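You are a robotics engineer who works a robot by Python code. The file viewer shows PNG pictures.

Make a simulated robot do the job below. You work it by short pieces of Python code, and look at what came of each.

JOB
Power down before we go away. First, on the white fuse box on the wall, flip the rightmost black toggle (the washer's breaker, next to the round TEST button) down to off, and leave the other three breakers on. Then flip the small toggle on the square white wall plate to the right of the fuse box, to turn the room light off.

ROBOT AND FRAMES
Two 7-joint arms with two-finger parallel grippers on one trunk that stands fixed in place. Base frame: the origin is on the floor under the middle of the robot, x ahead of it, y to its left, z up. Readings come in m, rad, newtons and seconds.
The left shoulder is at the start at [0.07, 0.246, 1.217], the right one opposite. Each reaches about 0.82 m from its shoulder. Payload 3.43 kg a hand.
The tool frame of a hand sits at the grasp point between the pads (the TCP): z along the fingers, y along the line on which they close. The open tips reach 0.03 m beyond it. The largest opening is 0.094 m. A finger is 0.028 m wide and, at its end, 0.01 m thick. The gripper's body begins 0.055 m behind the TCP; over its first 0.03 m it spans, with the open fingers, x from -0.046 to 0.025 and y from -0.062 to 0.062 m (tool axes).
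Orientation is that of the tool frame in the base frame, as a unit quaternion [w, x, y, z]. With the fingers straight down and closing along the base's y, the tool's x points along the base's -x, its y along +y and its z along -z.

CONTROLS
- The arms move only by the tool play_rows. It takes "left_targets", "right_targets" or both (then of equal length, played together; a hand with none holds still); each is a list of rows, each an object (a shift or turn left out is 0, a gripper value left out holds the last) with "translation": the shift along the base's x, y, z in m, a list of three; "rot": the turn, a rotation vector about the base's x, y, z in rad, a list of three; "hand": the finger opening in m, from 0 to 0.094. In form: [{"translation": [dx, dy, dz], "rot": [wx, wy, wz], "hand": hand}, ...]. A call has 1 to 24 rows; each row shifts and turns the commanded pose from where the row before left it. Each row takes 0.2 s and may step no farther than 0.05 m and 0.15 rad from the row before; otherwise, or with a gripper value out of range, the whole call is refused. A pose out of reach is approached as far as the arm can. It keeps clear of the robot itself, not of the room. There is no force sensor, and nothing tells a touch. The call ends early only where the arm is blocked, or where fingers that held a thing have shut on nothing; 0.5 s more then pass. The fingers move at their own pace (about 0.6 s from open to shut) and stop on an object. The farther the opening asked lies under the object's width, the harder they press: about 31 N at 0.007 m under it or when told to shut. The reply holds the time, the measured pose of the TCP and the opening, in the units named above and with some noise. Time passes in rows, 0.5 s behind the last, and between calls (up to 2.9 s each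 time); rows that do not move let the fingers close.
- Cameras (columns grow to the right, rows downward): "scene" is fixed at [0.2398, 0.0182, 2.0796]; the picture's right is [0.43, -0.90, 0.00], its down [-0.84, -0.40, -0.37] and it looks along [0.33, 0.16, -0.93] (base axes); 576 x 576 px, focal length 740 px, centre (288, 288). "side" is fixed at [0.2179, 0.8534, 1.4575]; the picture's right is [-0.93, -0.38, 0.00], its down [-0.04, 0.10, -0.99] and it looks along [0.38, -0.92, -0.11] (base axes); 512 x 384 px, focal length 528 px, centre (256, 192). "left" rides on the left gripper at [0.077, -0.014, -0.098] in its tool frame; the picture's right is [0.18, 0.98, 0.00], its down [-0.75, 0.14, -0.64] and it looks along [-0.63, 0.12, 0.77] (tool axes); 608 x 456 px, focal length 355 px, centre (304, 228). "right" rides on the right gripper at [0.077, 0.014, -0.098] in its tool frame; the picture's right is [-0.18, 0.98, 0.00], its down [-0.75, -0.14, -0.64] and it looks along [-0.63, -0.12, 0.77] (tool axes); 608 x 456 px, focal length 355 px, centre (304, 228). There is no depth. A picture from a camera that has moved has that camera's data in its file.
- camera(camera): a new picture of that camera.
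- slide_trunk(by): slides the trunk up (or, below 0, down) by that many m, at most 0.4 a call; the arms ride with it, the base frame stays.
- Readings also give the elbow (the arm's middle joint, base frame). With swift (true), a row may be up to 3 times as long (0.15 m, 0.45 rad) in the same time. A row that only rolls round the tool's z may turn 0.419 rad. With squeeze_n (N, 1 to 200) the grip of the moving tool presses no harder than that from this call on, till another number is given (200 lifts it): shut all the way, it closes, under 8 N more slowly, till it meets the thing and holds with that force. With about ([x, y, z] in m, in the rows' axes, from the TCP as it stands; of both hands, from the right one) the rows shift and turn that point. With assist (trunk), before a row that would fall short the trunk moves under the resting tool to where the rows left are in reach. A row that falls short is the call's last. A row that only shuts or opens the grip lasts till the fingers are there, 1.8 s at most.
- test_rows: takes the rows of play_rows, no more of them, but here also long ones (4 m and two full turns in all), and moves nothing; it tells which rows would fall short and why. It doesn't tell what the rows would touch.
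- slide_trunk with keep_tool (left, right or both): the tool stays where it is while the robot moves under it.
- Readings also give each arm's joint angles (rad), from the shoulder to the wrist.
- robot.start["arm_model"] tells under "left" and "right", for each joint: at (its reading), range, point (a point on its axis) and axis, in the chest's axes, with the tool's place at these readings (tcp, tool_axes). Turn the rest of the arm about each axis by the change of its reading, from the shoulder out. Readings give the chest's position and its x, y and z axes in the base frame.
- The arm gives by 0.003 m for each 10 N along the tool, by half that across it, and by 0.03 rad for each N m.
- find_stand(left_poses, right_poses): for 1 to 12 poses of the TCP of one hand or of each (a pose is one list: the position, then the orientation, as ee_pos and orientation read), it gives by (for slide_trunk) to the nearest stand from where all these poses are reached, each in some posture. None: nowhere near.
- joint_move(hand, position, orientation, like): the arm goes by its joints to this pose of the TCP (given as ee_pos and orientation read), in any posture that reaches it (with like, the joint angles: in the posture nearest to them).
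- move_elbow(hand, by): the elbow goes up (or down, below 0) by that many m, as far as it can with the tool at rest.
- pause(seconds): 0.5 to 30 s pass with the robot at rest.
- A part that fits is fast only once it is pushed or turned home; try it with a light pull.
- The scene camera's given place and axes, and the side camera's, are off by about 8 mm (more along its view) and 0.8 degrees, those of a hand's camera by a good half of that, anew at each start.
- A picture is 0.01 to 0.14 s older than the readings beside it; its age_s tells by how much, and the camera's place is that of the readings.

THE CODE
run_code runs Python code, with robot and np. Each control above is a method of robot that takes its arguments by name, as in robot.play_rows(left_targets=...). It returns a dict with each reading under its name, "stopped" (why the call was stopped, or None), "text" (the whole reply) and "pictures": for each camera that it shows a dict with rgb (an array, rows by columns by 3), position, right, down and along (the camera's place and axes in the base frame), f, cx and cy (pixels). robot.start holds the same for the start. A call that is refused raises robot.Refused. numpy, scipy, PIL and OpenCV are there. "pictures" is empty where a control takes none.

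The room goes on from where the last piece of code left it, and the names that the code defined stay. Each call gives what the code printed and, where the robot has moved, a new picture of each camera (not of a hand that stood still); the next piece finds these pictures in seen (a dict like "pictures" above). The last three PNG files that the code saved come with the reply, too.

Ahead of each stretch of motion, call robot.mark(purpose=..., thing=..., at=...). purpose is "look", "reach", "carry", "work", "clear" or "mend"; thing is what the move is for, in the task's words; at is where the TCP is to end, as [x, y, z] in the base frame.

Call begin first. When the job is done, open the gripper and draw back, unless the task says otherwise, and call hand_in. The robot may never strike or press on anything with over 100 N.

Request:
begin()

```text
The code runs in /workdir/runs/start0.
time_s: 0.0
left_ee_pos: [0.4644, 0.358, 1.4535]
left_orientation: [0.001, 0.001, 1.0, 0.0]
left_width: 0.0942
left_joint angles: [2.819, -0.01, -0.461, 0.869, 1.241, -2.615, 0.705]
left_elbow: [0.1886, 0.2562, 1.4824]
right_ee_pos: [0.4359, -0.1148, 1.4773]
right_orientation: [0.001, -0.001, 1.0, -0.001]
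right_width: 0.0941
right_joint angles: [2.838, 0.021, 0.59, 0.831, 1.063, -2.838, 1.735]
right_elbow: [0.1796, -0.2361, 1.4852]
trunk travel left (down, up): [-0.797, 0.043]
chest position: [0.0002, 0.001, 1.2152]
chest axes: [[1.0, 0.0, -0.0001], [0.0, 1.0, -0.0001], [0.0001, 0.0001, 1.0]]
at 0 s; pictures: scene, right, left, side
```

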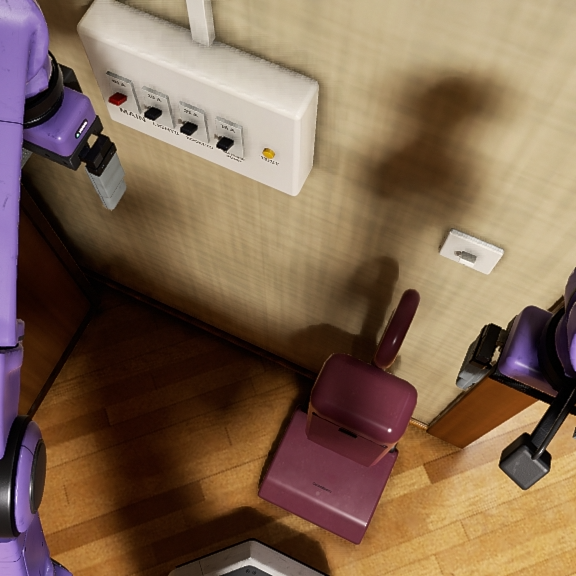

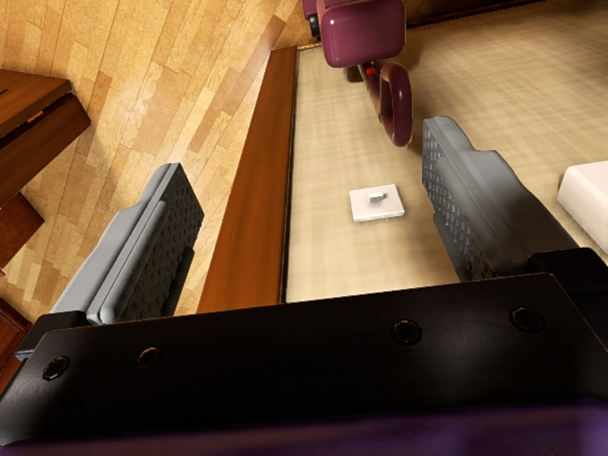

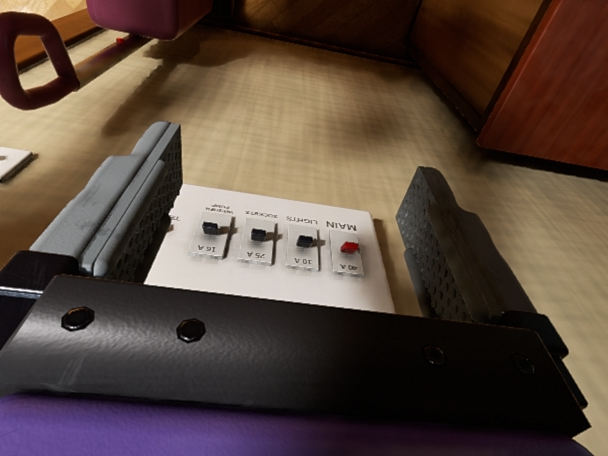

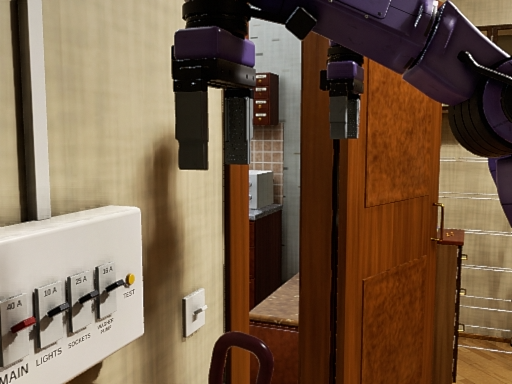

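```python
from PIL import Image
import cv2
S=robot.start
print(S.keys())
P=S['pictures']
for k,v in P.items():
    print(k,{a:b for a,b in v.items() if a!='rgb'})
print(S['arm_model'])
def crop(p,box,sc,name):
    im=Image.fromarray(np.asarray(p['rgb']).astype(np.uint8)).crop(box)
    im=im.resize((im.width*sc,im.height*sc),Image.BICUBIC); im.save(name)
crop(P['scene'],(80,40,320,200),5,'a.png')
crop(P['left'],(160,170,400,320),5,'b.png')
crop(P['side'],(0,230,230,384),5,'c.png')
```

```text
dict_keys(['stopped', 'text', 'time_s', 'left_ee_pos', 'left_orientation', 'left_width', 'left_joint angles', 'left_elbow', 'right_ee_pos', 'right_orientation', 'right_width', 'right_joint angles', 'right_elbow', 'trunk travel left (down, up)', 'chest position', 'chest axes', 'pictures', 'arm_model'])
scene {'position': array([0.2398, 0.0182, 2.0796]), 'right': array([ 0.4324, -0.9017,  0.    ]), 'down': array([-0.8377, -0.4017, -0.3701]), 'along': array([ 0.3337,  0.16  , -0.929 ]), 'f': 740.3, 'cx': 288.0, 'cy': 288.0, 'age_s': 0.101}
right {'position': array([ 0.3575, -0.1031,  1.5754]), 'right': array([1.818e-01, 9.833e-01, 6.000e-04]), 'down': array([ 0.7517, -0.1394,  0.6445]), 'along': array([ 0.6339, -0.1167, -0.7646]), 'f': 354.6, 'cx': 304.0, 'cy': 228.0, 'age_s': 0.133}
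left {'position': array([0.3867, 0.3441, 1.5519]), 'right': array([-1.842e-01,  9.829e-01, -1.000e-04]), 'down': array([0.7528, 0.1411, 0.643 ]), 'along': array([ 0.632 ,  0.1183, -0.766 ]), 'f': 354.6, 'cx': 304.0, 'cy': 228.0, 'age_s': 0.127}
side {'position': array([0.2179, 0.8534, 1.4575]), 'right': array([-0.9258, -0.378 ,  0.    ]), 'down': array([-0.0411,  0.1006, -0.9941]), 'along': array([ 0.3757, -0.9203, -0.1086]), 'f': 527.5, 'cx': 256.0, 'cy': 192.0, 'age_s': 0.118}
{'left': {'at': [2.81888, -0.01047, -0.46112, 0.86848, 1.24041, -2.61468, 0.70441], 'range': [[-1.15192, 2.96706], [-0.40143, 2.56563], [-2.56563, 2.56563], [0.03491, 2.51327], [-2.86234, 2.86234], [-2.86234, 2.86234], [-3.00197, 3.00197]], 'point': [[0.0699, 0.177, 0.0001], [0.0699, 0.2462, 0.0001], [0.0974, 0.2453, 0.0825], [0.1869, 0.2563, 0.2664], [0.2692, 0.2832, 0.3359], [0.4635, 0.3588, 0.4268], [0.4636, 0.3589, 0.3718]], 'axis': [[0.0, -1.0, -0.0001], [-0.9484, 0.0, 0.3171], [-0.3171, 0.0106, -0.9483], [-0.4189, 0.8955, 0.1501], [-0.8543, -0.3327, -0.3993], [-0.5616, -0.66, 0.499], [-0.0013, -0.0007, 1.0]], 'slides': [False, False, False, False, False, False, False], 'tcp': [0.4638, 0.359, 0.2368], 'tool_axes': [[-1.0, 0.0003, -0.0013], [0.0003, 1.0, 0.0007], [0.0013, 0.0007, -1.0]]}, 'right': {'at': [2.83756, 0.02147, 0.5894, 0.83025, 1.06256, -2.83721, 1.73556], 'range': [[-1.15192, 2.96706], [-0.40143, 2.56563], [-2.56563, 2.56563], [0.03491, 2.51327], [-2.86234, 2.86234], [-2.86234, 2.86234], [-3.00197, 3.00197]], 'point': [[0.0699, -0.1772, 0.0001], [0.0699, -0.2464, 0.0001], [0.0958, -0.2482, 0.0829], [0.1801, -0.2361, 0.2692], [0.2553, -0.2054, 0.345], [0.4349, -0.1154, 0.4515], [0.4352, -0.1153, 0.3965]], 'axis': [[0.0, -1.0, -0.0001], [0.9542, 0.0, -0.2992], [0.2992, -0.0215, 0.954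], [-0.525, 0.8311, 0.1834], [0.79, 0.3957, 0.4684], [0.8559, 0.1433, -0.4968], [0.0039, 0.0004, -1.0]], 'slides': [False, False, False, False, False, False, False], 'tcp': [0.4357, -0.1153, 0.2615], 'tool_axes': [[-1.0, -0.0013, -0.0039], [-0.0013, 1.0, 0.0004], [0.0039, 0.0004, -1.0]]}}
at 0 s; pictures: a.png, b.png, c.png
```

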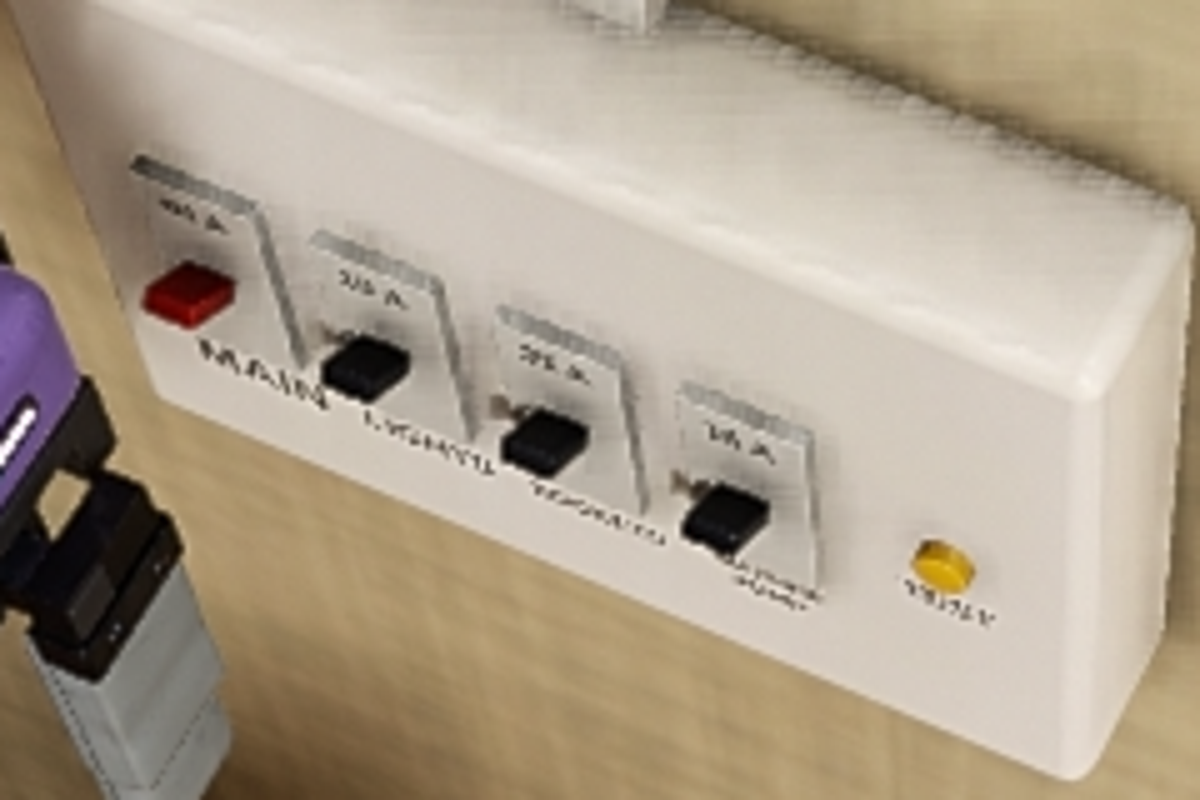

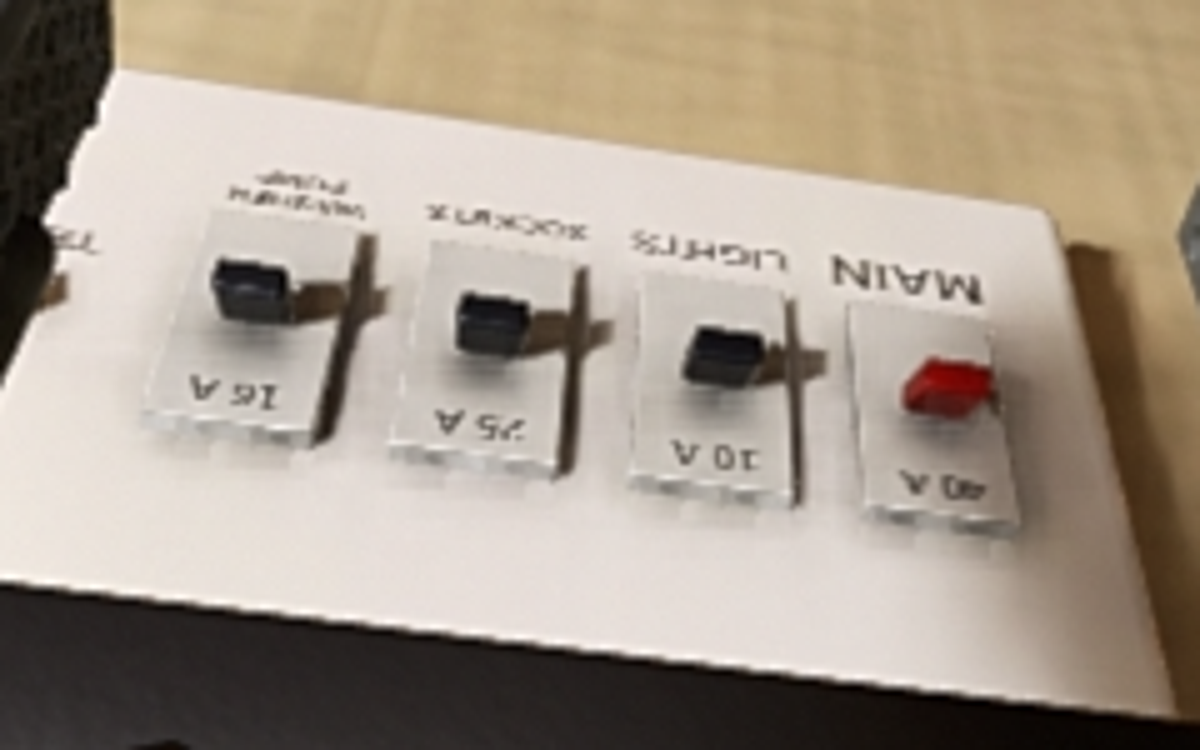

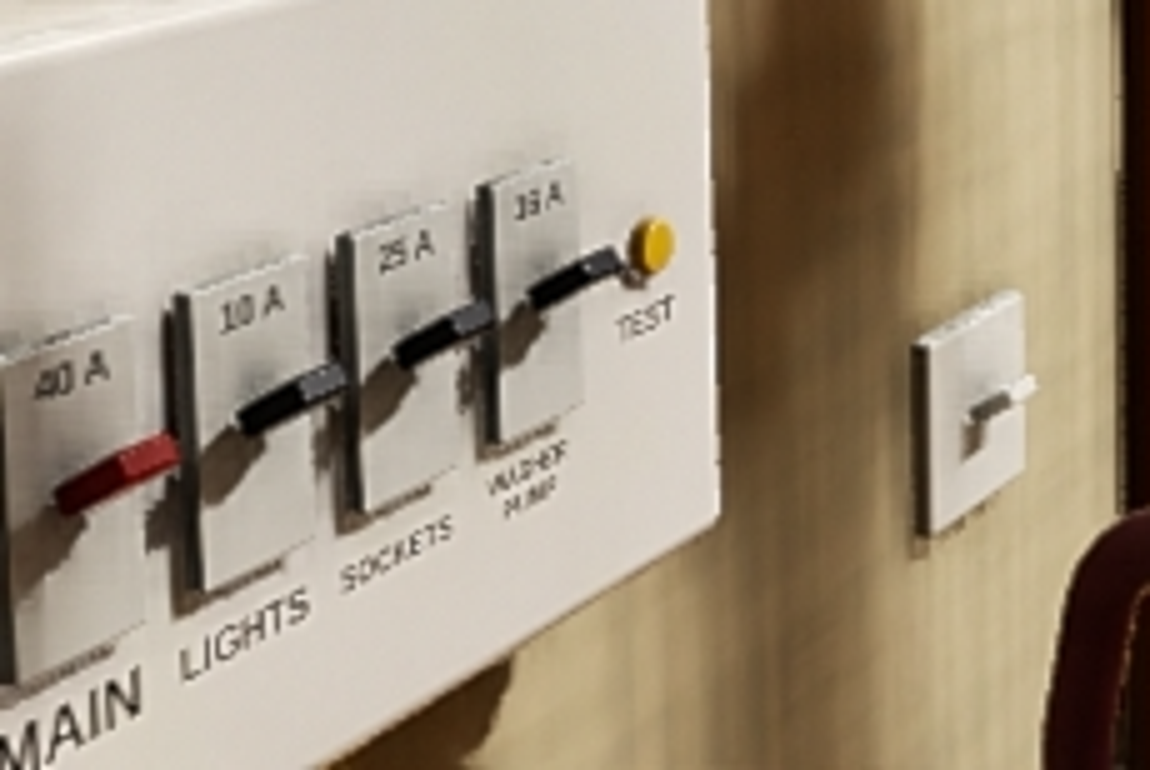

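```python
crop(P['scene'],(430,220,510,285),12,'a.png')
crop(P['right'],(340,175,415,230),12,'b.png')
crop(P['side'],(170,280,225,345),12,'c.png')
```

```text
at 0 s; pictures: a.png, b.png, c.png
```

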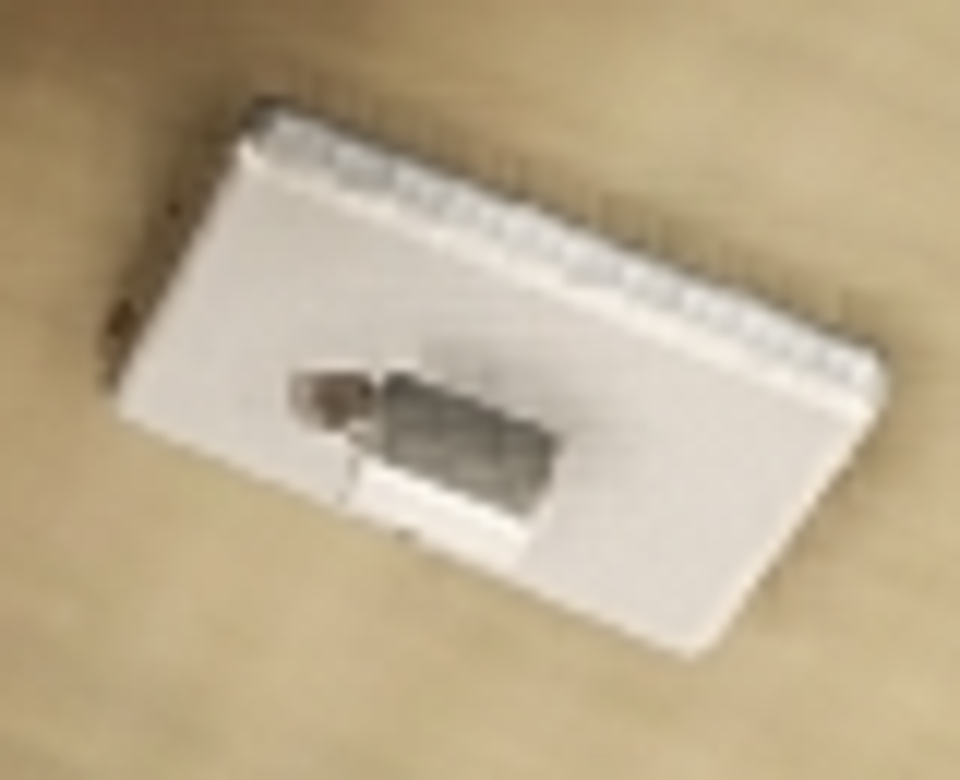

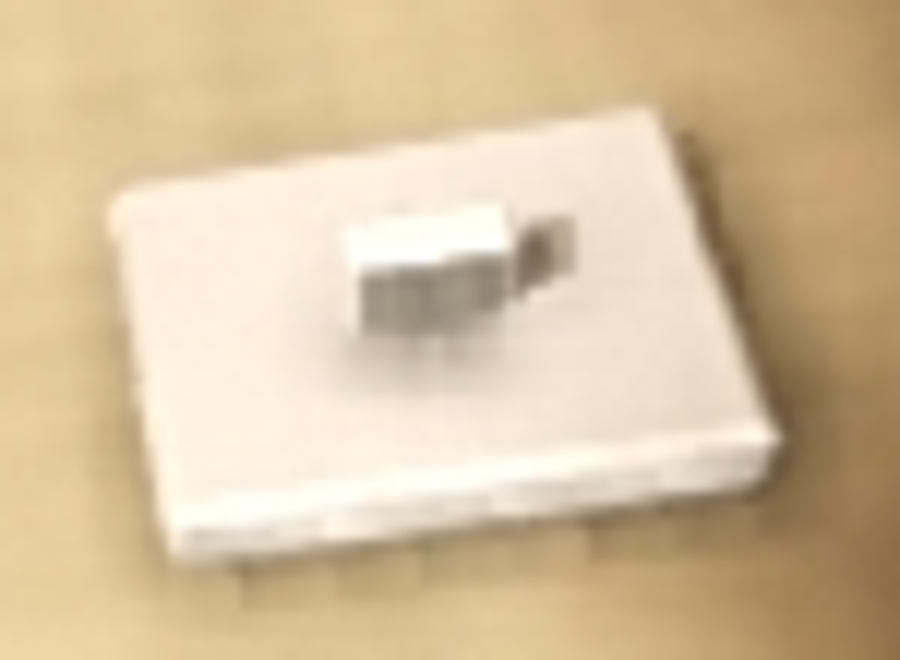

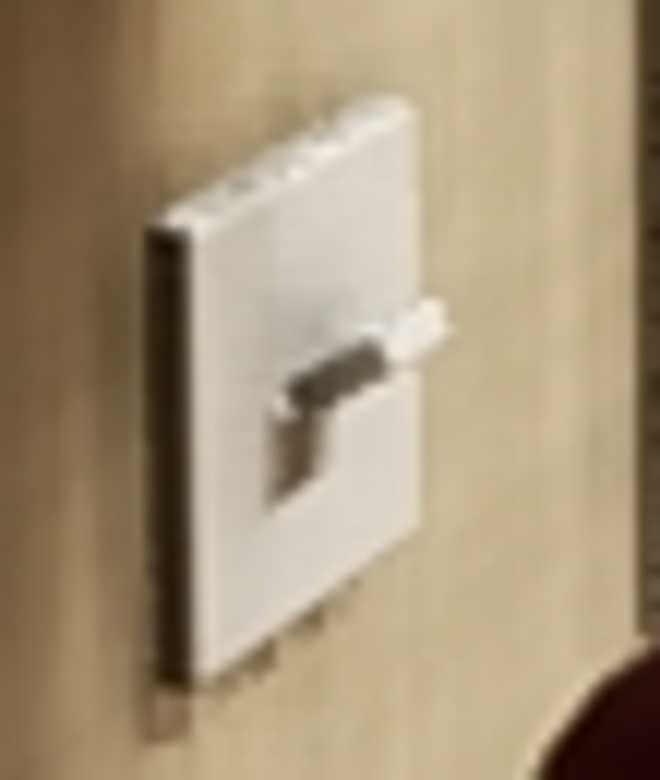

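```python
def ray(p,uv):
    d=p['along']+p['right']*(uv[0]-p['cx'])/p['f']+p['down']*(uv[1]-p['cy'])/p['f']
    return np.array(p['position']),d/np.linalg.norm(d)
def proj(p,X):
    d=np.array(X)-p['position']
    z=d@p['along']
    return np.array([p['cx']+p['f']*(d@p['right'])/z,p['cy']+p['f']*(d@p['down'])/z])
def tri(obs):
    A=np.zeros((3,3));b=np.zeros(3)
    for p,uv in obs:
        o,d=ray(p,uv);M=np.eye(3)-np.outer(d,d);A+=M;b+=M@o
    X=np.linalg.solve(A,b)
    return X,[np.round(proj(p,X)-uv,1) for p,uv in obs]
def c(off,sc,uv): return np.array(off)+np.array(uv)/sc
sA=lambda u,v:('scene',c((80,40),5,(u,v)))
lA=lambda u,v:('left',c((160,170),5,(u,v)))
dA=lambda u,v:('side',c((0,230),5,(u,v)))
sB=lambda u,v:('scene',c((430,220),12,(u,v)))
rB=lambda u,v:('right',c((340,175),12,(u,v)))
dB=lambda u,v:('side',c((170,280),12,(u,v)))
pts={
'wash_tip':[sA(706,535),lA(250,273),dA(603,263)],
'sock_tip':[sA(523,457),lA(493,307),dA(473,318)],
'light_tip':[sA(345,383),lA(730,341),dA(323,381)],
'main_tip':[sA(166,309),lA(958,376),dA(148,456)],
'w_TL':[sA(680,397),lA(316,430),dA(493,183)],
'w_TR':[sA(808,447),lA(143,410),dA(577,160)],
'w_BR':[sA(812,603),lA(213,207),dA(584,403)],
's_TL':[sA(497,320),lA(556,462),dA(353,235)],
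's_TR':[sA(620,369),lA(388,440),dA(447,204)],
'l_TL':[sA(311,245),lA(793,493),dA(188,293)],
'l_TR':[sA(432,292),lA(630,473),dA(305,257)],
'm_TR':[sA(250,215),lA(1020,522)][:1]+[lA(862,503),dA(133,316)],
'test':[sA(941,572),dA(655,246)],
'p_TL':[sB(240,150),rB(780,432),dB(192,228)],
'p_TR':[sB(876,415),rB(168,522),dB(415,105)],
'p_BL':[sB(115,410),rB(655,108),dB(197,688)],
'p_BR':[sB(698,661),rB(108,195),dB(420,527)],
'p_tip':[sB(440,512),rB(428,238),dB(415,332)],
}
for k,o in pts.items():
    X,r=tri([(P[n],uv) for n,uv in o]); print(k,np.round(X,4),r)
```

```text
wash_tip [0.6441 0.3001 1.272 ] [array([ 3.7, 19.2]), array([ 7.6, 10.7]), array([-6.5, -5.5])]
sock_tip [0.6449 0.3513 1.2715] [array([ 4.7, 19.4]), array([ 7.5, 10.7]), array([-7.3, -5.7])]
light_tip [0.6456 0.4026 1.2708] [array([ 5.4, 19.1]), array([ 7. , 10.4]), array([-8.3, -5.6])]
main_tip [0.6461 0.4544 1.2706] [array([ 6.5, 19. ]), array([7.2, 9.9]), array([-9.9, -6. ])]
w_TL [0.6658 0.3167 1.2941] [array([ 3.6, 18.9]), array([ 5.9, 10.7]), array([-6.9, -4.7])]
w_TR [0.6664 0.2817 1.2932] [array([ 3.4, 19.3]), array([ 6.6, 10.2]), array([-6.8, -5.3])]
w_BR [0.6635 0.2832 1.2265] [array([ 3.3, 16.9]), array([7.2, 8.6]), array([-5.7, -5.4])]
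s_TL [0.6669 0.3676 1.2931] [array([ 4.7, 19. ]), array([ 6.1, 10.5]), array([-7.8, -5. ])]
s_TR [0.6671 0.3329 1.2929] [array([ 4.7, 19.4]), array([ 7. , 10.7]), array([-7. , -5.3])]
l_TL [0.6673 0.4198 1.2929] [array([ 5.8, 18.8]), array([ 6.4, 10.4]), array([-8.7, -5.1])]
l_TR [0.6669 0.3846 1.293 ] [array([ 5.8, 19.7]), array([ 7. , 10.2]), array([-8.6, -5.8])]
m_TR [0.6676 0.4363 1.2929] [array([ 6.9, 19.9]), array([ 7.3, 10.5]), array([-9.7, -5.9])]
test [0.6701 0.2522 1.2629] [array([ 0.2, 13.7]), array([-10.6,  -6.1])]
p_TL [ 0.7247 -0.0019  1.1449] [array([ 2.2, 17.9]), array([6., 7.]), array([-6.1, -0.7])]
p_TR [ 0.7256 -0.0802  1.1436] [array([ 2.7, 18.1]), array([6.4, 6.5]), array([-5.6, -0.8])]
p_BL [ 0.7252 -0.0022  1.0686] [array([ 2.3, 17.5]), array([6. , 6.5]), array([-6. , -0.7])]
p_BR [ 0.7248 -0.0795  1.0692] [array([ 3.1, 17.6]), array([6.5, 6.1]), array([-5.4, -0.8])]
p_tip [ 0.7052 -0.0409  1.1182] [array([ 2.7, 18. ]), array([6.5, 6.7]), array([-5.8, -0.7])]
at 0 s; pictures: none, as the robot has not moved
```

```python
from scipy.spatial.transform import Rotation as Rot
from PIL import ImageDraw
def Rq(q): return Rot.from_quat([q[1],q[2],q[3],q[0]]).as_matrix()
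def fing(r,h):
    R=Rq(r[h+'_orientation']);p=np.array(r[h+'_ee_pos']);w=r[h+'_width']/2
    out=[]
    for s in (1,-1):
        out.append([p+R@np.array([x,s*(w+t),0.03]) for x,t in ((.014,0),(.014,.01),(-.014,.01),(-.014,0))])
    return out
def cropo(p,box,sc,name,polys=(),pts=()):
    im=Image.fromarray(np.asarray(p['rgb']).astype(np.uint8)).crop(box)
    im=im.resize((im.width*sc,im.height*sc),Image.BICUBIC);d=ImageDraw.Draw(im)
    for po in polys:
        q=[tuple((proj(p,X)-box[:2])*sc) for X in po]; d.line(q+q[:1],fill=(0,255,0))
    for X in pts:
        u,v=(proj(p,X)-box[:2])*sc; d.ellipse((u-3,v-3,u+3,v+3),outline=(0,255,255))
    if name: im.save(name)
    return im
F=fing(S,'left')+fing(S,'right')
cropo(P['side'],(160,70,380,190),6,'a.png',F)
cropo(P['scene'],(10,120,150,230),8,'b.png',F)
cropo(P['scene'],(430,310,540,420),8,'c.png',F)
```

```text
at 0 s; pictures: a.png, b.png, c.png
```

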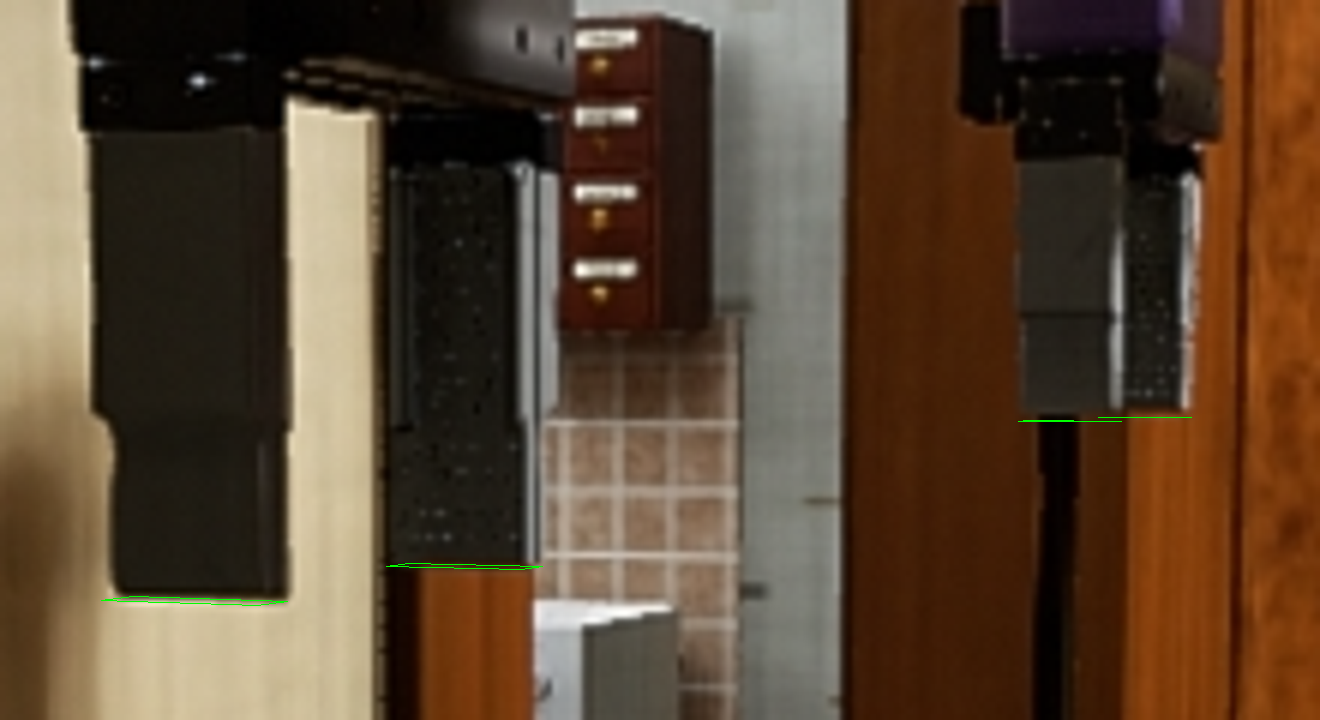

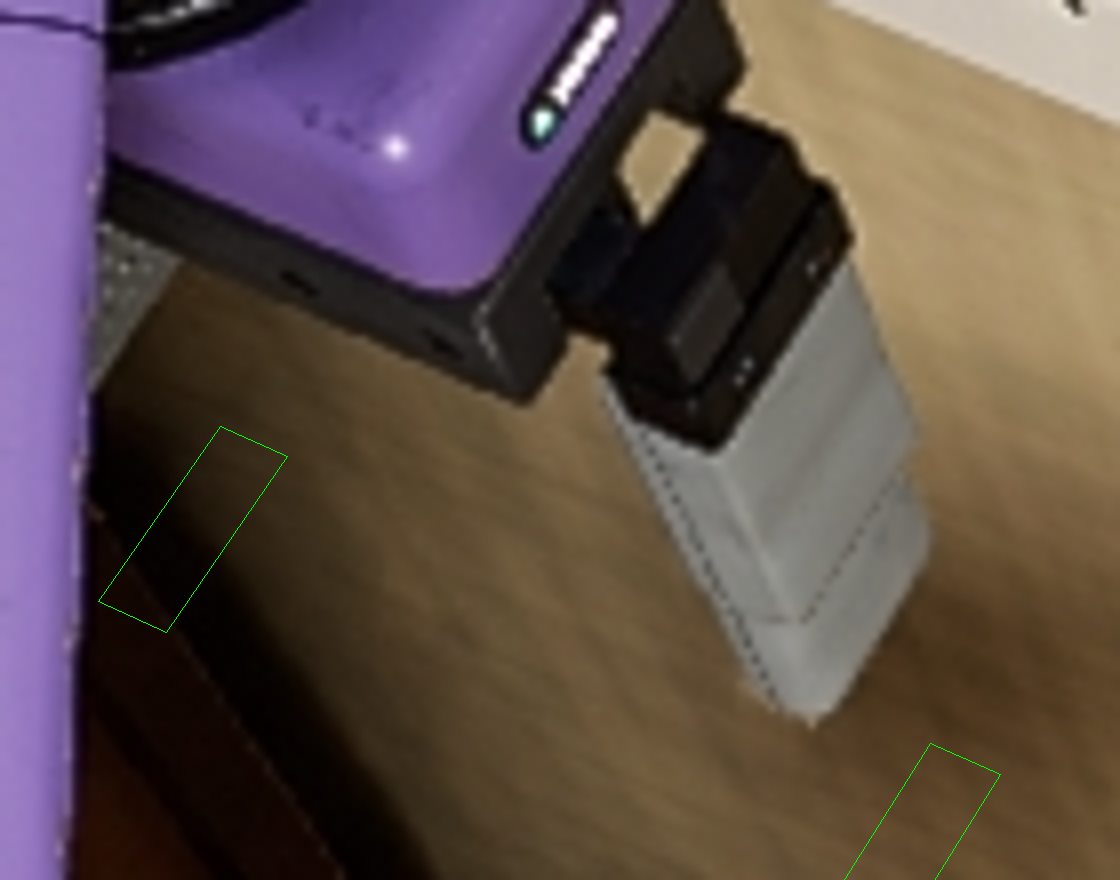

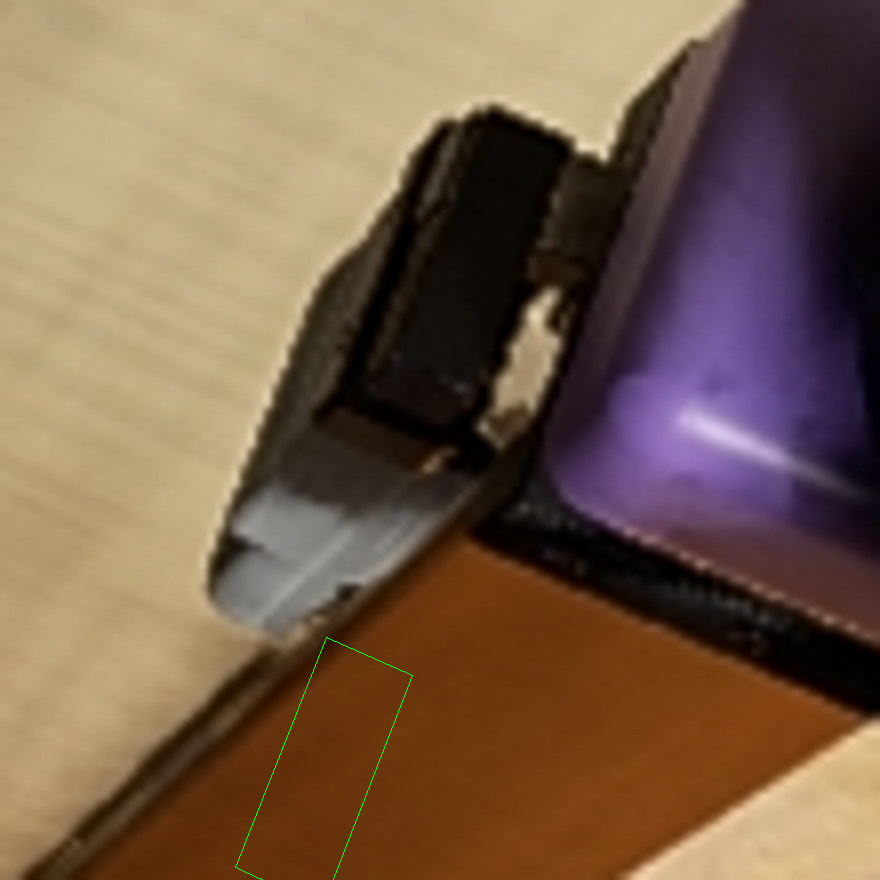

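```python
cropo(P['left'],(0,90,608,350),2,'a.png',fing(S,'left'))
cropo(P['right'],(0,90,608,350),2,'b.png',fing(S,'right'))
cropo(P['scene'],(0,0,576,576),2,'c.png')
```

```text
at 0 s; pictures: a.png, b.png, c.png
```

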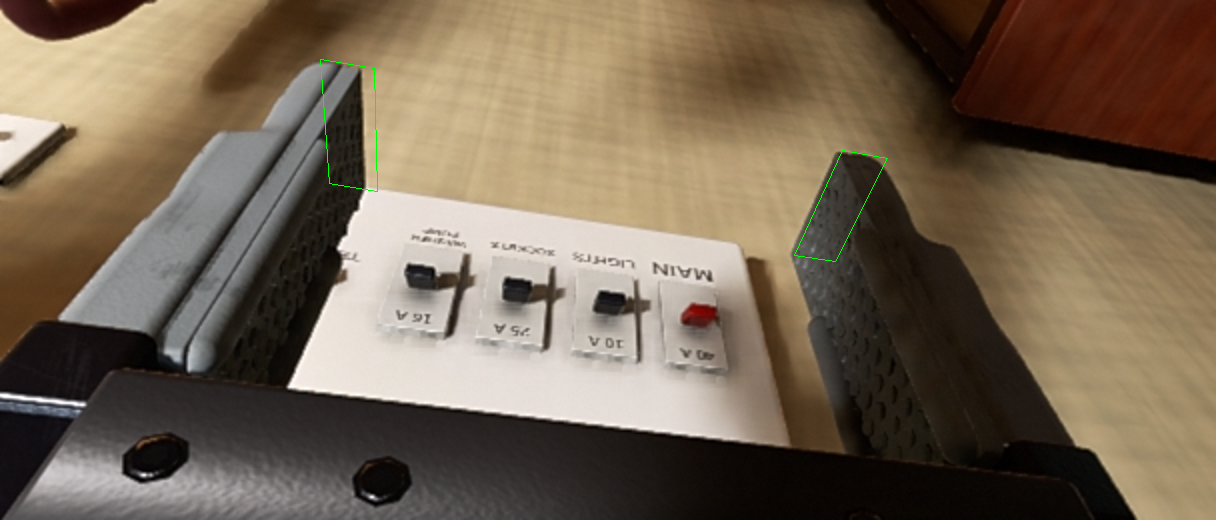

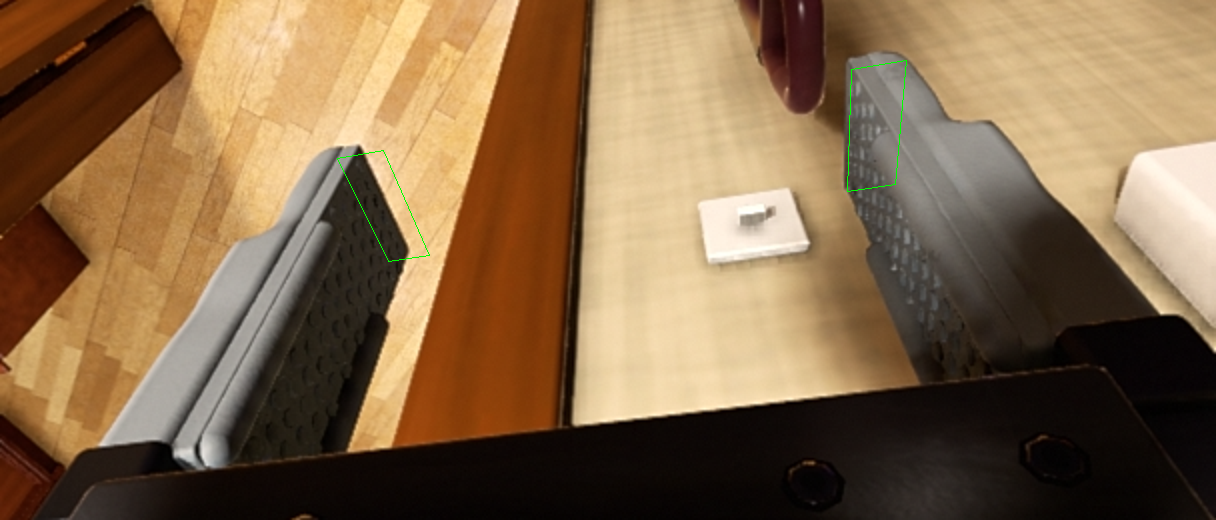

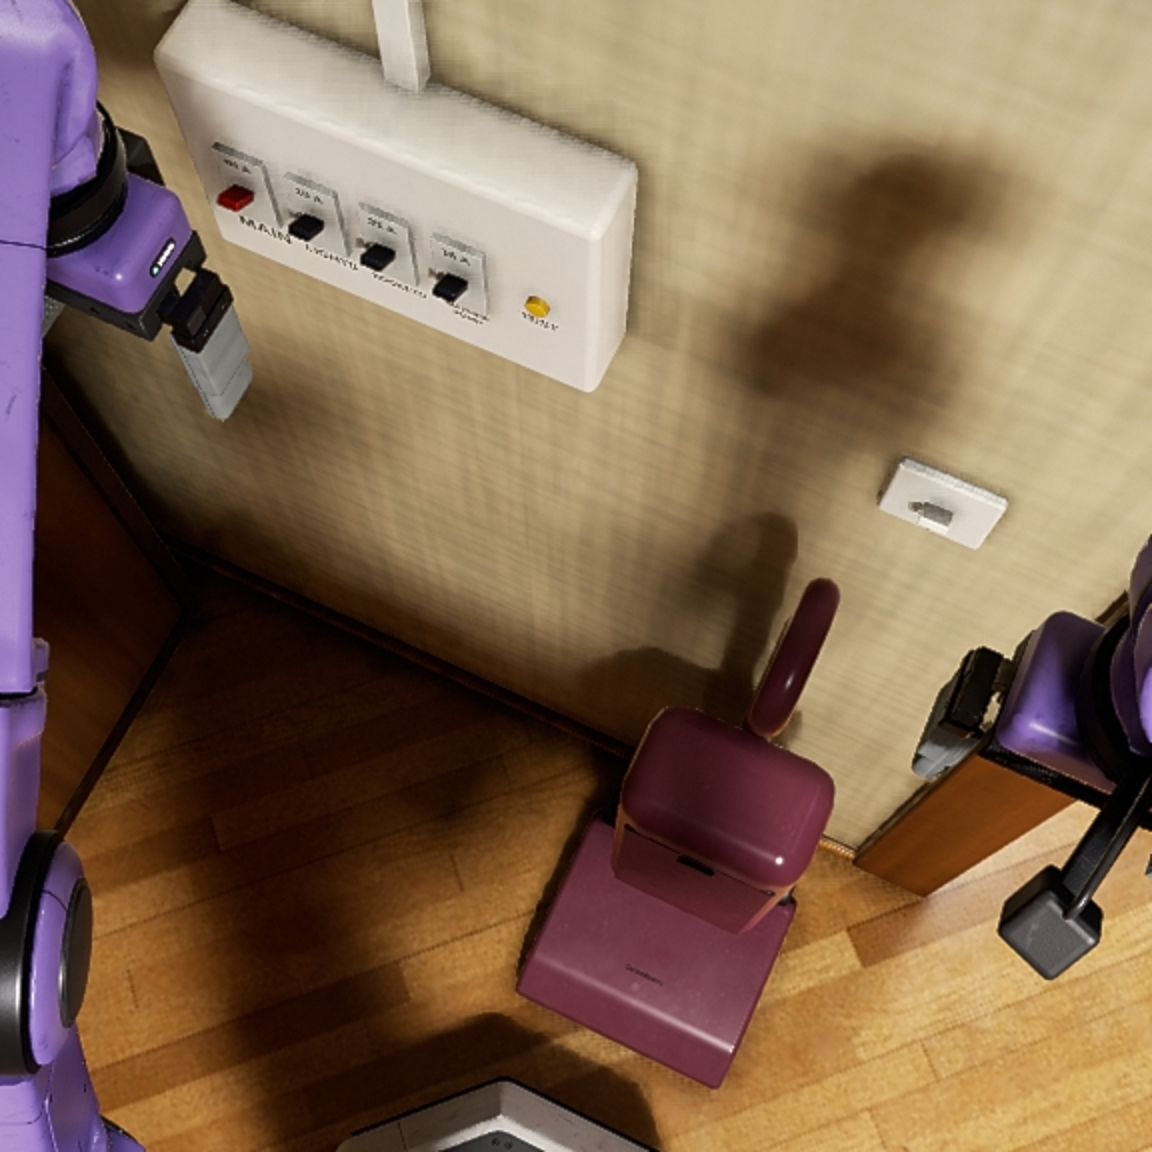

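```python
from scipy.optimize import least_squares
views={n:(n,P[n]) for n in P}
def corr(p,x):
    B=np.array([p['right'],p['down'],p['along']]).T
    B2=B@Rot.from_rotvec(x[3:6]).as_matrix()
    q=dict(p);q['position']=p['position']+B@x[:3];q['right'],q['down'],q['along']=B2.T
    return q
FL=fing(S,'left');FR=fing(S,'right')
sd=lambda u,v:c((160,70),6,(u,v)); hc=lambda u,v:c((0,90),2,(u,v))
known=[('side',FL[0][0],sd(289,601),1),('side',FL[1][3],sd(388,566),1),('side',FL[1][0],sd(524,568),1),
('side',FR[0][0],sd(1122,414),.8),('side',FR[1][0],sd(1183,410),.8),
('scene',FL[1][0],c((10,120),8,(772,710)),1.5),('scene',FL[1][2],c((10,120),8,(940,558)),2),('scene',FR[0][0],c((430,310),8,(285,642)),1.5),
('left',FL[1][0],hc(361,66),2),('left',FL[1][3],hc(365,189),2),('left',FL[0][0],hc(836,151),2),('left',FL[0][3],hc(792,254),2),
('right',FR[1][0],hc(358,144),2),('right',FR[1][3],hc(409,254),2),('right',FR[0][0],hc(848,58),2),('right',FR[0][3],hc(845,185),2)]
pts['p_BL'].append(('left',hc(62,122)))
names=['scene','side','left','right']
def BA(verbose=True):
    keys=list(pts)
    X0=np.array([tri([(views[n][1],uv) for n,uv in pts[k]])[0] for k in keys])
    sig={'scene':[.008,.008,.012,.016,.016,.012],'side':[.006,.006,.01,.01,.01,.01],'left':[.003,.003,.005,.006,.006,.006],'right':[.003,.003,.005,.006,.006,.006]}
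    def res(x):
        cx={n:x[6*i:6*i+6] for i,n in enumerate(names)}
        V={v:corr(p,cx[n]) for v,(n,p) in views.items()}
        X=dict(zip(keys,x[24:].reshape(-1,3)));r=[]
        for n in names:r+=list(cx[n]/sig[n])
        for v,Y,uv,s in known:r+=list((proj(V[v],Y)-uv)/s)
        for k in keys:
            for v,uv in pts[k]:r+=list((proj(V[v],X[k])-uv)/(0.7 if v in names else 1.2))
        return np.array(r)
    o=least_squares(res,np.r_[np.zeros(24),X0.ravel()],loss='soft_l1',f_scale=2,x_scale=0.005)
    C=np.linalg.inv(o.jac.T@o.jac);s=np.sqrt(np.diag(C))
    cx={n:o.x[6*i:6*i+6] for i,n in enumerate(names)}
    V={v:corr(p,cx[n]) for v,(n,p) in views.items()}
    X=dict(zip(keys,o.x[24:].reshape(-1,3)))
    if verbose:
        print('cost',o.cost)
        for n in names:print(n,np.round(cx[n],4))
        for i,k in enumerate(keys):print(k,np.round(X[k],4),np.round(s[24+3*i:27+3*i],4),[list(np.round(proj(V[v],X[k])-uv,1).tolist()) for v,uv in pts[k]])
        print([(v,np.round(proj(V[v],Y)-uv,1).tolist()) for v,Y,uv,s in known])
    return cx,V,X
CX,V,X=BA()
print('handle top',tri([(V['scene'],np.array([398,326.])),(V['side'],np.array([236,339.]))]))
print('handle wall-side top',tri([(V['scene'],np.array([410,297.])),(V['side'],np.array([223,344.])),(V['right'],np.array([402,138.]))]))
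print('box TR front',tri([(V['scene'],np.array([297,118.])),(V['side'],np.array([140,208.]))]))
print('box BR front',tri([(V['scene'],np.array([295,196.])),(V['side'],np.array([144,334.]))]))
def onz(p,uv,z):
    o,d=ray(p,uv);return o+d*(z-o[2])/d[2]
print('door frame foot',onz(V['scene'],(427,430),0),onz(V['scene'],(462,448),0),onz(V['right'],(297,46),0),onz(V['right'],(271,51),0))
```

```text
cost 20.42707358998956
scene [-0.0036  0.0096  0.0034 -0.0258  0.0115  0.0061]
side [-0.0005 -0.0026 -0.0027 -0.0053  0.0003 -0.001 ]
left [ 0.0009 -0.0002  0.0012 -0.0021  0.0059  0.002 ]
right [ 0.0035  0.0001  0.0064 -0.0015 -0.0052  0.0019]
wash_tip [0.6401 0.2939 1.2617] [0.0017 0.0011 0.002 ] [[0.2, 0.4], [0.2, 0.2], [-0.0, -0.1]]
sock_tip [0.6404 0.3456 1.2617] [0.0018 0.0012 0.002 ] [[0.3, 0.5], [0.4, 0.3], [0.0, -0.1]]
light_tip [0.6406 0.3972 1.2617] [0.0019 0.0013 0.0021] [[0.1, 0.2], [0.1, 0.2], [0.1, 0.0]]
main_tip [0.6407 0.4491 1.2619] [0.0019 0.0015 0.0021] [[0.4, -0.1], [0.3, -0.3], [-0.1, -0.2]]
w_TL [0.6611 0.3112 1.2846] [0.0019 0.0012 0.0019] [[-0.9, -0.3], [-0.9, 0.1], [-0.0, 0.6]]
w_TR [0.6623 0.2758 1.2833] [0.0018 0.0011 0.0019] [[-0.3, 0.1], [-0.5, -0.3], [-0.7, -0.1]]
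w_BR [0.6601 0.2765 1.2151] [0.002  0.0012 0.0023] [[0.3, -1.7], [0.2, -0.9], [0.4, -0.0]]
s_TL [0.6617 0.3623 1.2842] [0.0019 0.0012 0.002 ] [[-0.6, -0.2], [-0.6, 0.1], [0.0, 0.3]]
s_TR [0.6624 0.3273 1.2835] [0.0019 0.0011 0.0019] [[0.1, 0.2], [0.2, 0.2], [0.1, 0.1]]
l_TL [0.6617 0.4147 1.2844] [0.002  0.0014 0.002 ] [[-0.3, -0.5], [-0.2, 0.1], [0.4, 0.4]]
l_TR [0.6616 0.3793 1.2842] [0.0019 0.0013 0.002 ] [[0.4, 0.5], [0.3, -0.1], [-0.4, -0.4]]
m_TR [0.6619 0.4311 1.2845] [0.002  0.0015 0.002 ] [[0.6, 0.6], [0.6, 0.2], [-0.1, -0.2]]
test [0.6626 0.2397 1.2495] [0.0019 0.0012 0.0021] [[0.0, 0.0], [-0.0, -0.0]]
p_TL [ 0.7171 -0.0112  1.1379] [0.0024 0.0019 0.003 ] [[-0.3, 0.1], [-0.2, 0.3], [0.1, 0.0]]
p_TR [ 0.718  -0.0894  1.1364] [0.0025 0.0021 0.0031] [[-0.1, 0.0], [-0.1, 0.0], [-0.1, -0.1]]
p_BL [ 0.7179 -0.0123  1.0603] [0.0027 0.0022 0.0034] [[-0.2, -0.1], [-0.2, 0.0], [0.1, -0.0], [0.0, 0.0]]
p_BR [ 0.7176 -0.0895  1.0607] [0.0028 0.0024 0.0036] [[0.2, -0.2], [0.2, -0.3], [0.1, 0.0]]
p_tip [ 0.6978 -0.0503  1.1108] [0.0024 0.002  0.0031] [[0.0, 0.1], [0.1, 0.0], [-0.1, -0.0]]
[('side', [0.3, 0.0]), ('side', [0.1, -0.4]), ('side', [-0.1, -0.1]), ('side', [-0.2, 0.2]), ('side', [0.2, 0.1]), ('scene', [-1.7, -1.3]), ('scene', [0.5, -1.5]), ('scene', [0.9, 1.7]), ('left', [0.8, 0.2]), ('left', [0.8, 0.6]), ('left', [-0.4, -1.4]), ('left', [-2.2, 0.0]), ('right', [0.3, -0.1]), ('right', [0.8, -0.1]), ('right', [0.2, -0.5]), ('right', [-0.1, 0.5])]
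handle top (array([0.59274393, 0.00452488, 1.07866444]), [array([ 1.1, -7.7]), array([5.7, 2. ])])
handle wall-side top (array([0.63290257, 0.00123892, 1.06528837]), [array([0.2, 1.1]), array([-0.3,  0. ]), array([0.5, 0.6])])
box TR front (array([0.66840899, 0.20426336, 1.34754008]), [array([ 0. , -0.3]), array([0.2, 0.1])])
box BR front (array([0.66852318, 0.20310463, 1.15370075]), [array([-0. ,  0.5]), array([-0.4, -0.2])])
door frame foot [ 0.71420777 -0.20421336  0.        ] [ 0.70912405 -0.31021223  0.        ] [ 0.71394536 -0.19941628  0.        ] [ 0.71246527 -0.30733561  0.        ]
at 0 s; pictures: none, as the robot has not moved
```

```python
a=np.radians(20)
RT=np.array([[-np.cos(a),0,-np.sin(a)],[0,1,0],[np.sin(a),0,-np.cos(a)]]).T
CORNER=np.array([-0.014,0,0.03])
tcp=lambda cor:np.array(cor)-RT@CORNER
def rows_from(p0,R0,ps,Rs=None,hands=None):
    out=[];p=np.array(p0);R=R0
    for i,q in enumerate(ps):
        row={'translation':(np.array(q)-p).tolist()};p=np.array(q)
        if Rs is not None:
            row['rot']=Rot.from_matrix(Rs[i]@R.T).as_rotvec().tolist();R=Rs[i]
        if hands is not None: row['hand']=float(hands[i])
        out.append(row)
    return out
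def glide(p0,R0,p1,R1,n,via=None,h0=None,h1=None):
    p0=np.array(p0);p1=np.array(p1);via=(p0+p1)/2 if via is None else np.array(via)
    t=np.arange(1,n+1)/n;s=t*t*(3-2*t)
    w=Rot.from_matrix(R1@R0.T).as_rotvec()
    ps=[(1-u)**2*p0+2*u*(1-u)*via+u*u*p1 for u in s]
    Rs=[Rot.from_rotvec(w*u).as_matrix()@R0 for u in s]
    hs=None if h1 is None else [np.clip(h0+(h1-h0)*min(1,u*1.5),0,0.094) for u in t]
    return rows_from(p0,R0,ps,Rs,hs)
L1=tcp((0.636,0.294,1.320))
rl=glide(S['left_ee_pos'],Rq(S['left_orientation']),L1,RT,9,via=(0.57,0.305,1.41),h0=0.094,h1=0)
more=rows_from(L1,RT,[tcp((0.654,0.294,1.275)),tcp((0.650,0.294,1.247)),tcp((0.55,0.31,1.30))])
print(robot.test_rows(left_targets=rl+more)['text'])
R1=tcp((0.692,-0.050,1.170))
rr=glide(S['right_ee_pos'],Rq(S['right_orientation']),R1,RT,13,via=(0.60,-0.06,1.36),h0=0.094,h1=0)
more=rows_from(R1,RT,[tcp((0.710,-0.05,1.125)),tcp((0.706,-0.05,1.096)),tcp((0.6,-0.1,1.25))])
print(robot.test_rows(right_targets=rr+more)['text'])
print(L1,R1)
```

```text
every row is in reach
every row is in reach
[0.6125837 0.294     1.3434025] [ 0.6685837 -0.05       1.1934025]
at 0 s; pictures: scene, side
```

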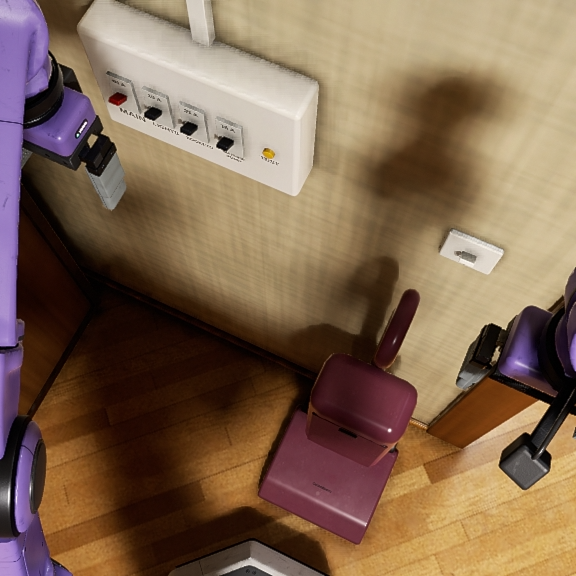

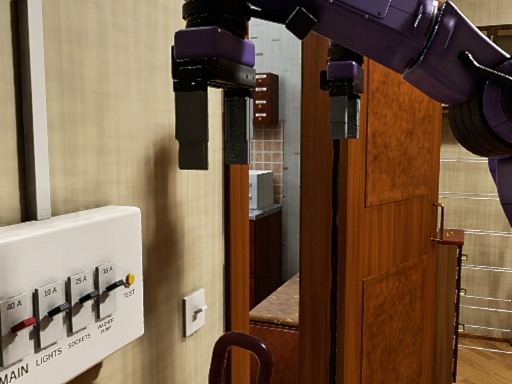

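```python
robot.mark(purpose='reach',thing="rightmost black toggle (the washer's breaker)",at=L1.tolist())
r1=robot.play_rows(left_targets=rl)
print(r1['text'])
```

```text
time_s: 2.2
left_ee_pos: [0.6122, 0.2952, 1.3438]
left_orientation: [0.173, -0.001, 0.985, 0.0]
left_width: 0.0003
left_joint angles: [2.618, -0.23, -0.56, 1.061, 1.068, -1.648, 0.141]
left_elbow: [0.2335, 0.1935, 1.4488]
right_ee_pos: [0.4363, -0.1148, 1.4771]
right_orientation: [0.001, -0.001, 1.0, -0.001]
right_width: 0.0941
right_joint angles: [2.836, 0.019, 0.588, 0.827, 1.068, -2.843, 1.74]
right_elbow: [0.1788, -0.2386, 1.4829]
left joints allow a turn about the tool's z of: [4.014, -1.92]
trunk travel left (down, up): [-0.797, 0.043]
chest position: [0.0004, 0.0009, 1.2149]
chest axes: [[1.0, 0.0, -0.0003], [0.0, 1.0, 0.0], [0.0003, 0.0, 1.0]]
at 2 s; pictures: scene, left, side
```

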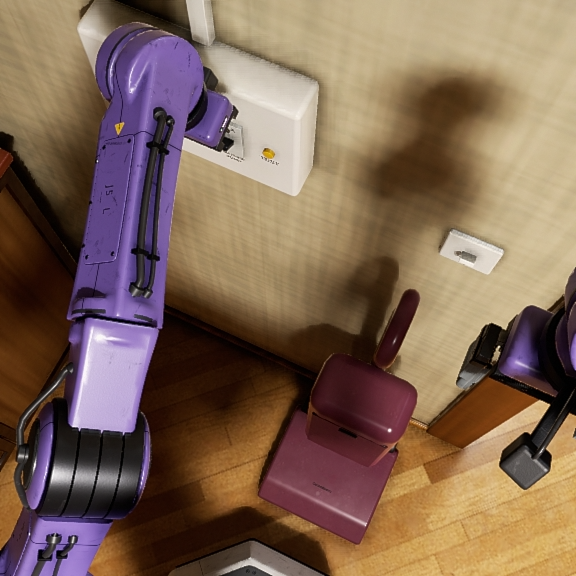

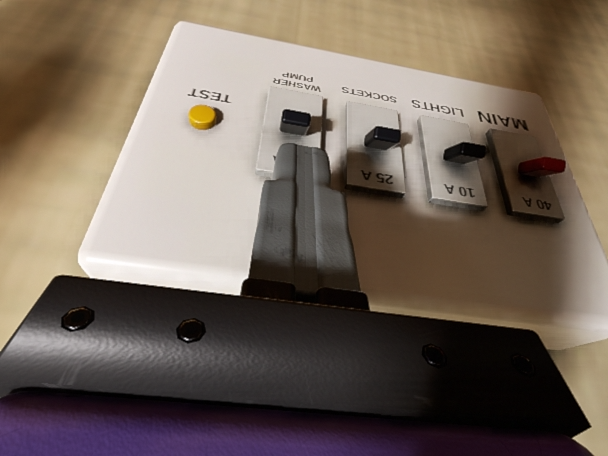

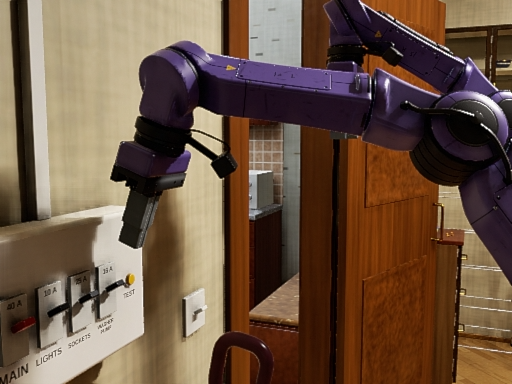

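```python
P1={k:dict(v) for k,v in r1['pictures'].items()} if r1['pictures'] else dict(seen)
print(P1.keys())
pl=corr(P1['left'],CX['left']);ps=corr(P1['side'],CX['side'])
cropo(pl,(170,70,410,210),5,'a.png',fing(r1,'left'),X.values())
cropo(pl,(400,100,580,235),5,'b.png',[],X.values())
cropo(ps,(60,190,180,330),8,'c.png',fing(r1,'left'),X.values())
```

```text
dict_keys(['scene', 'right', 'left', 'side'])
at 2 s; pictures: a.png, b.png, c.png
```

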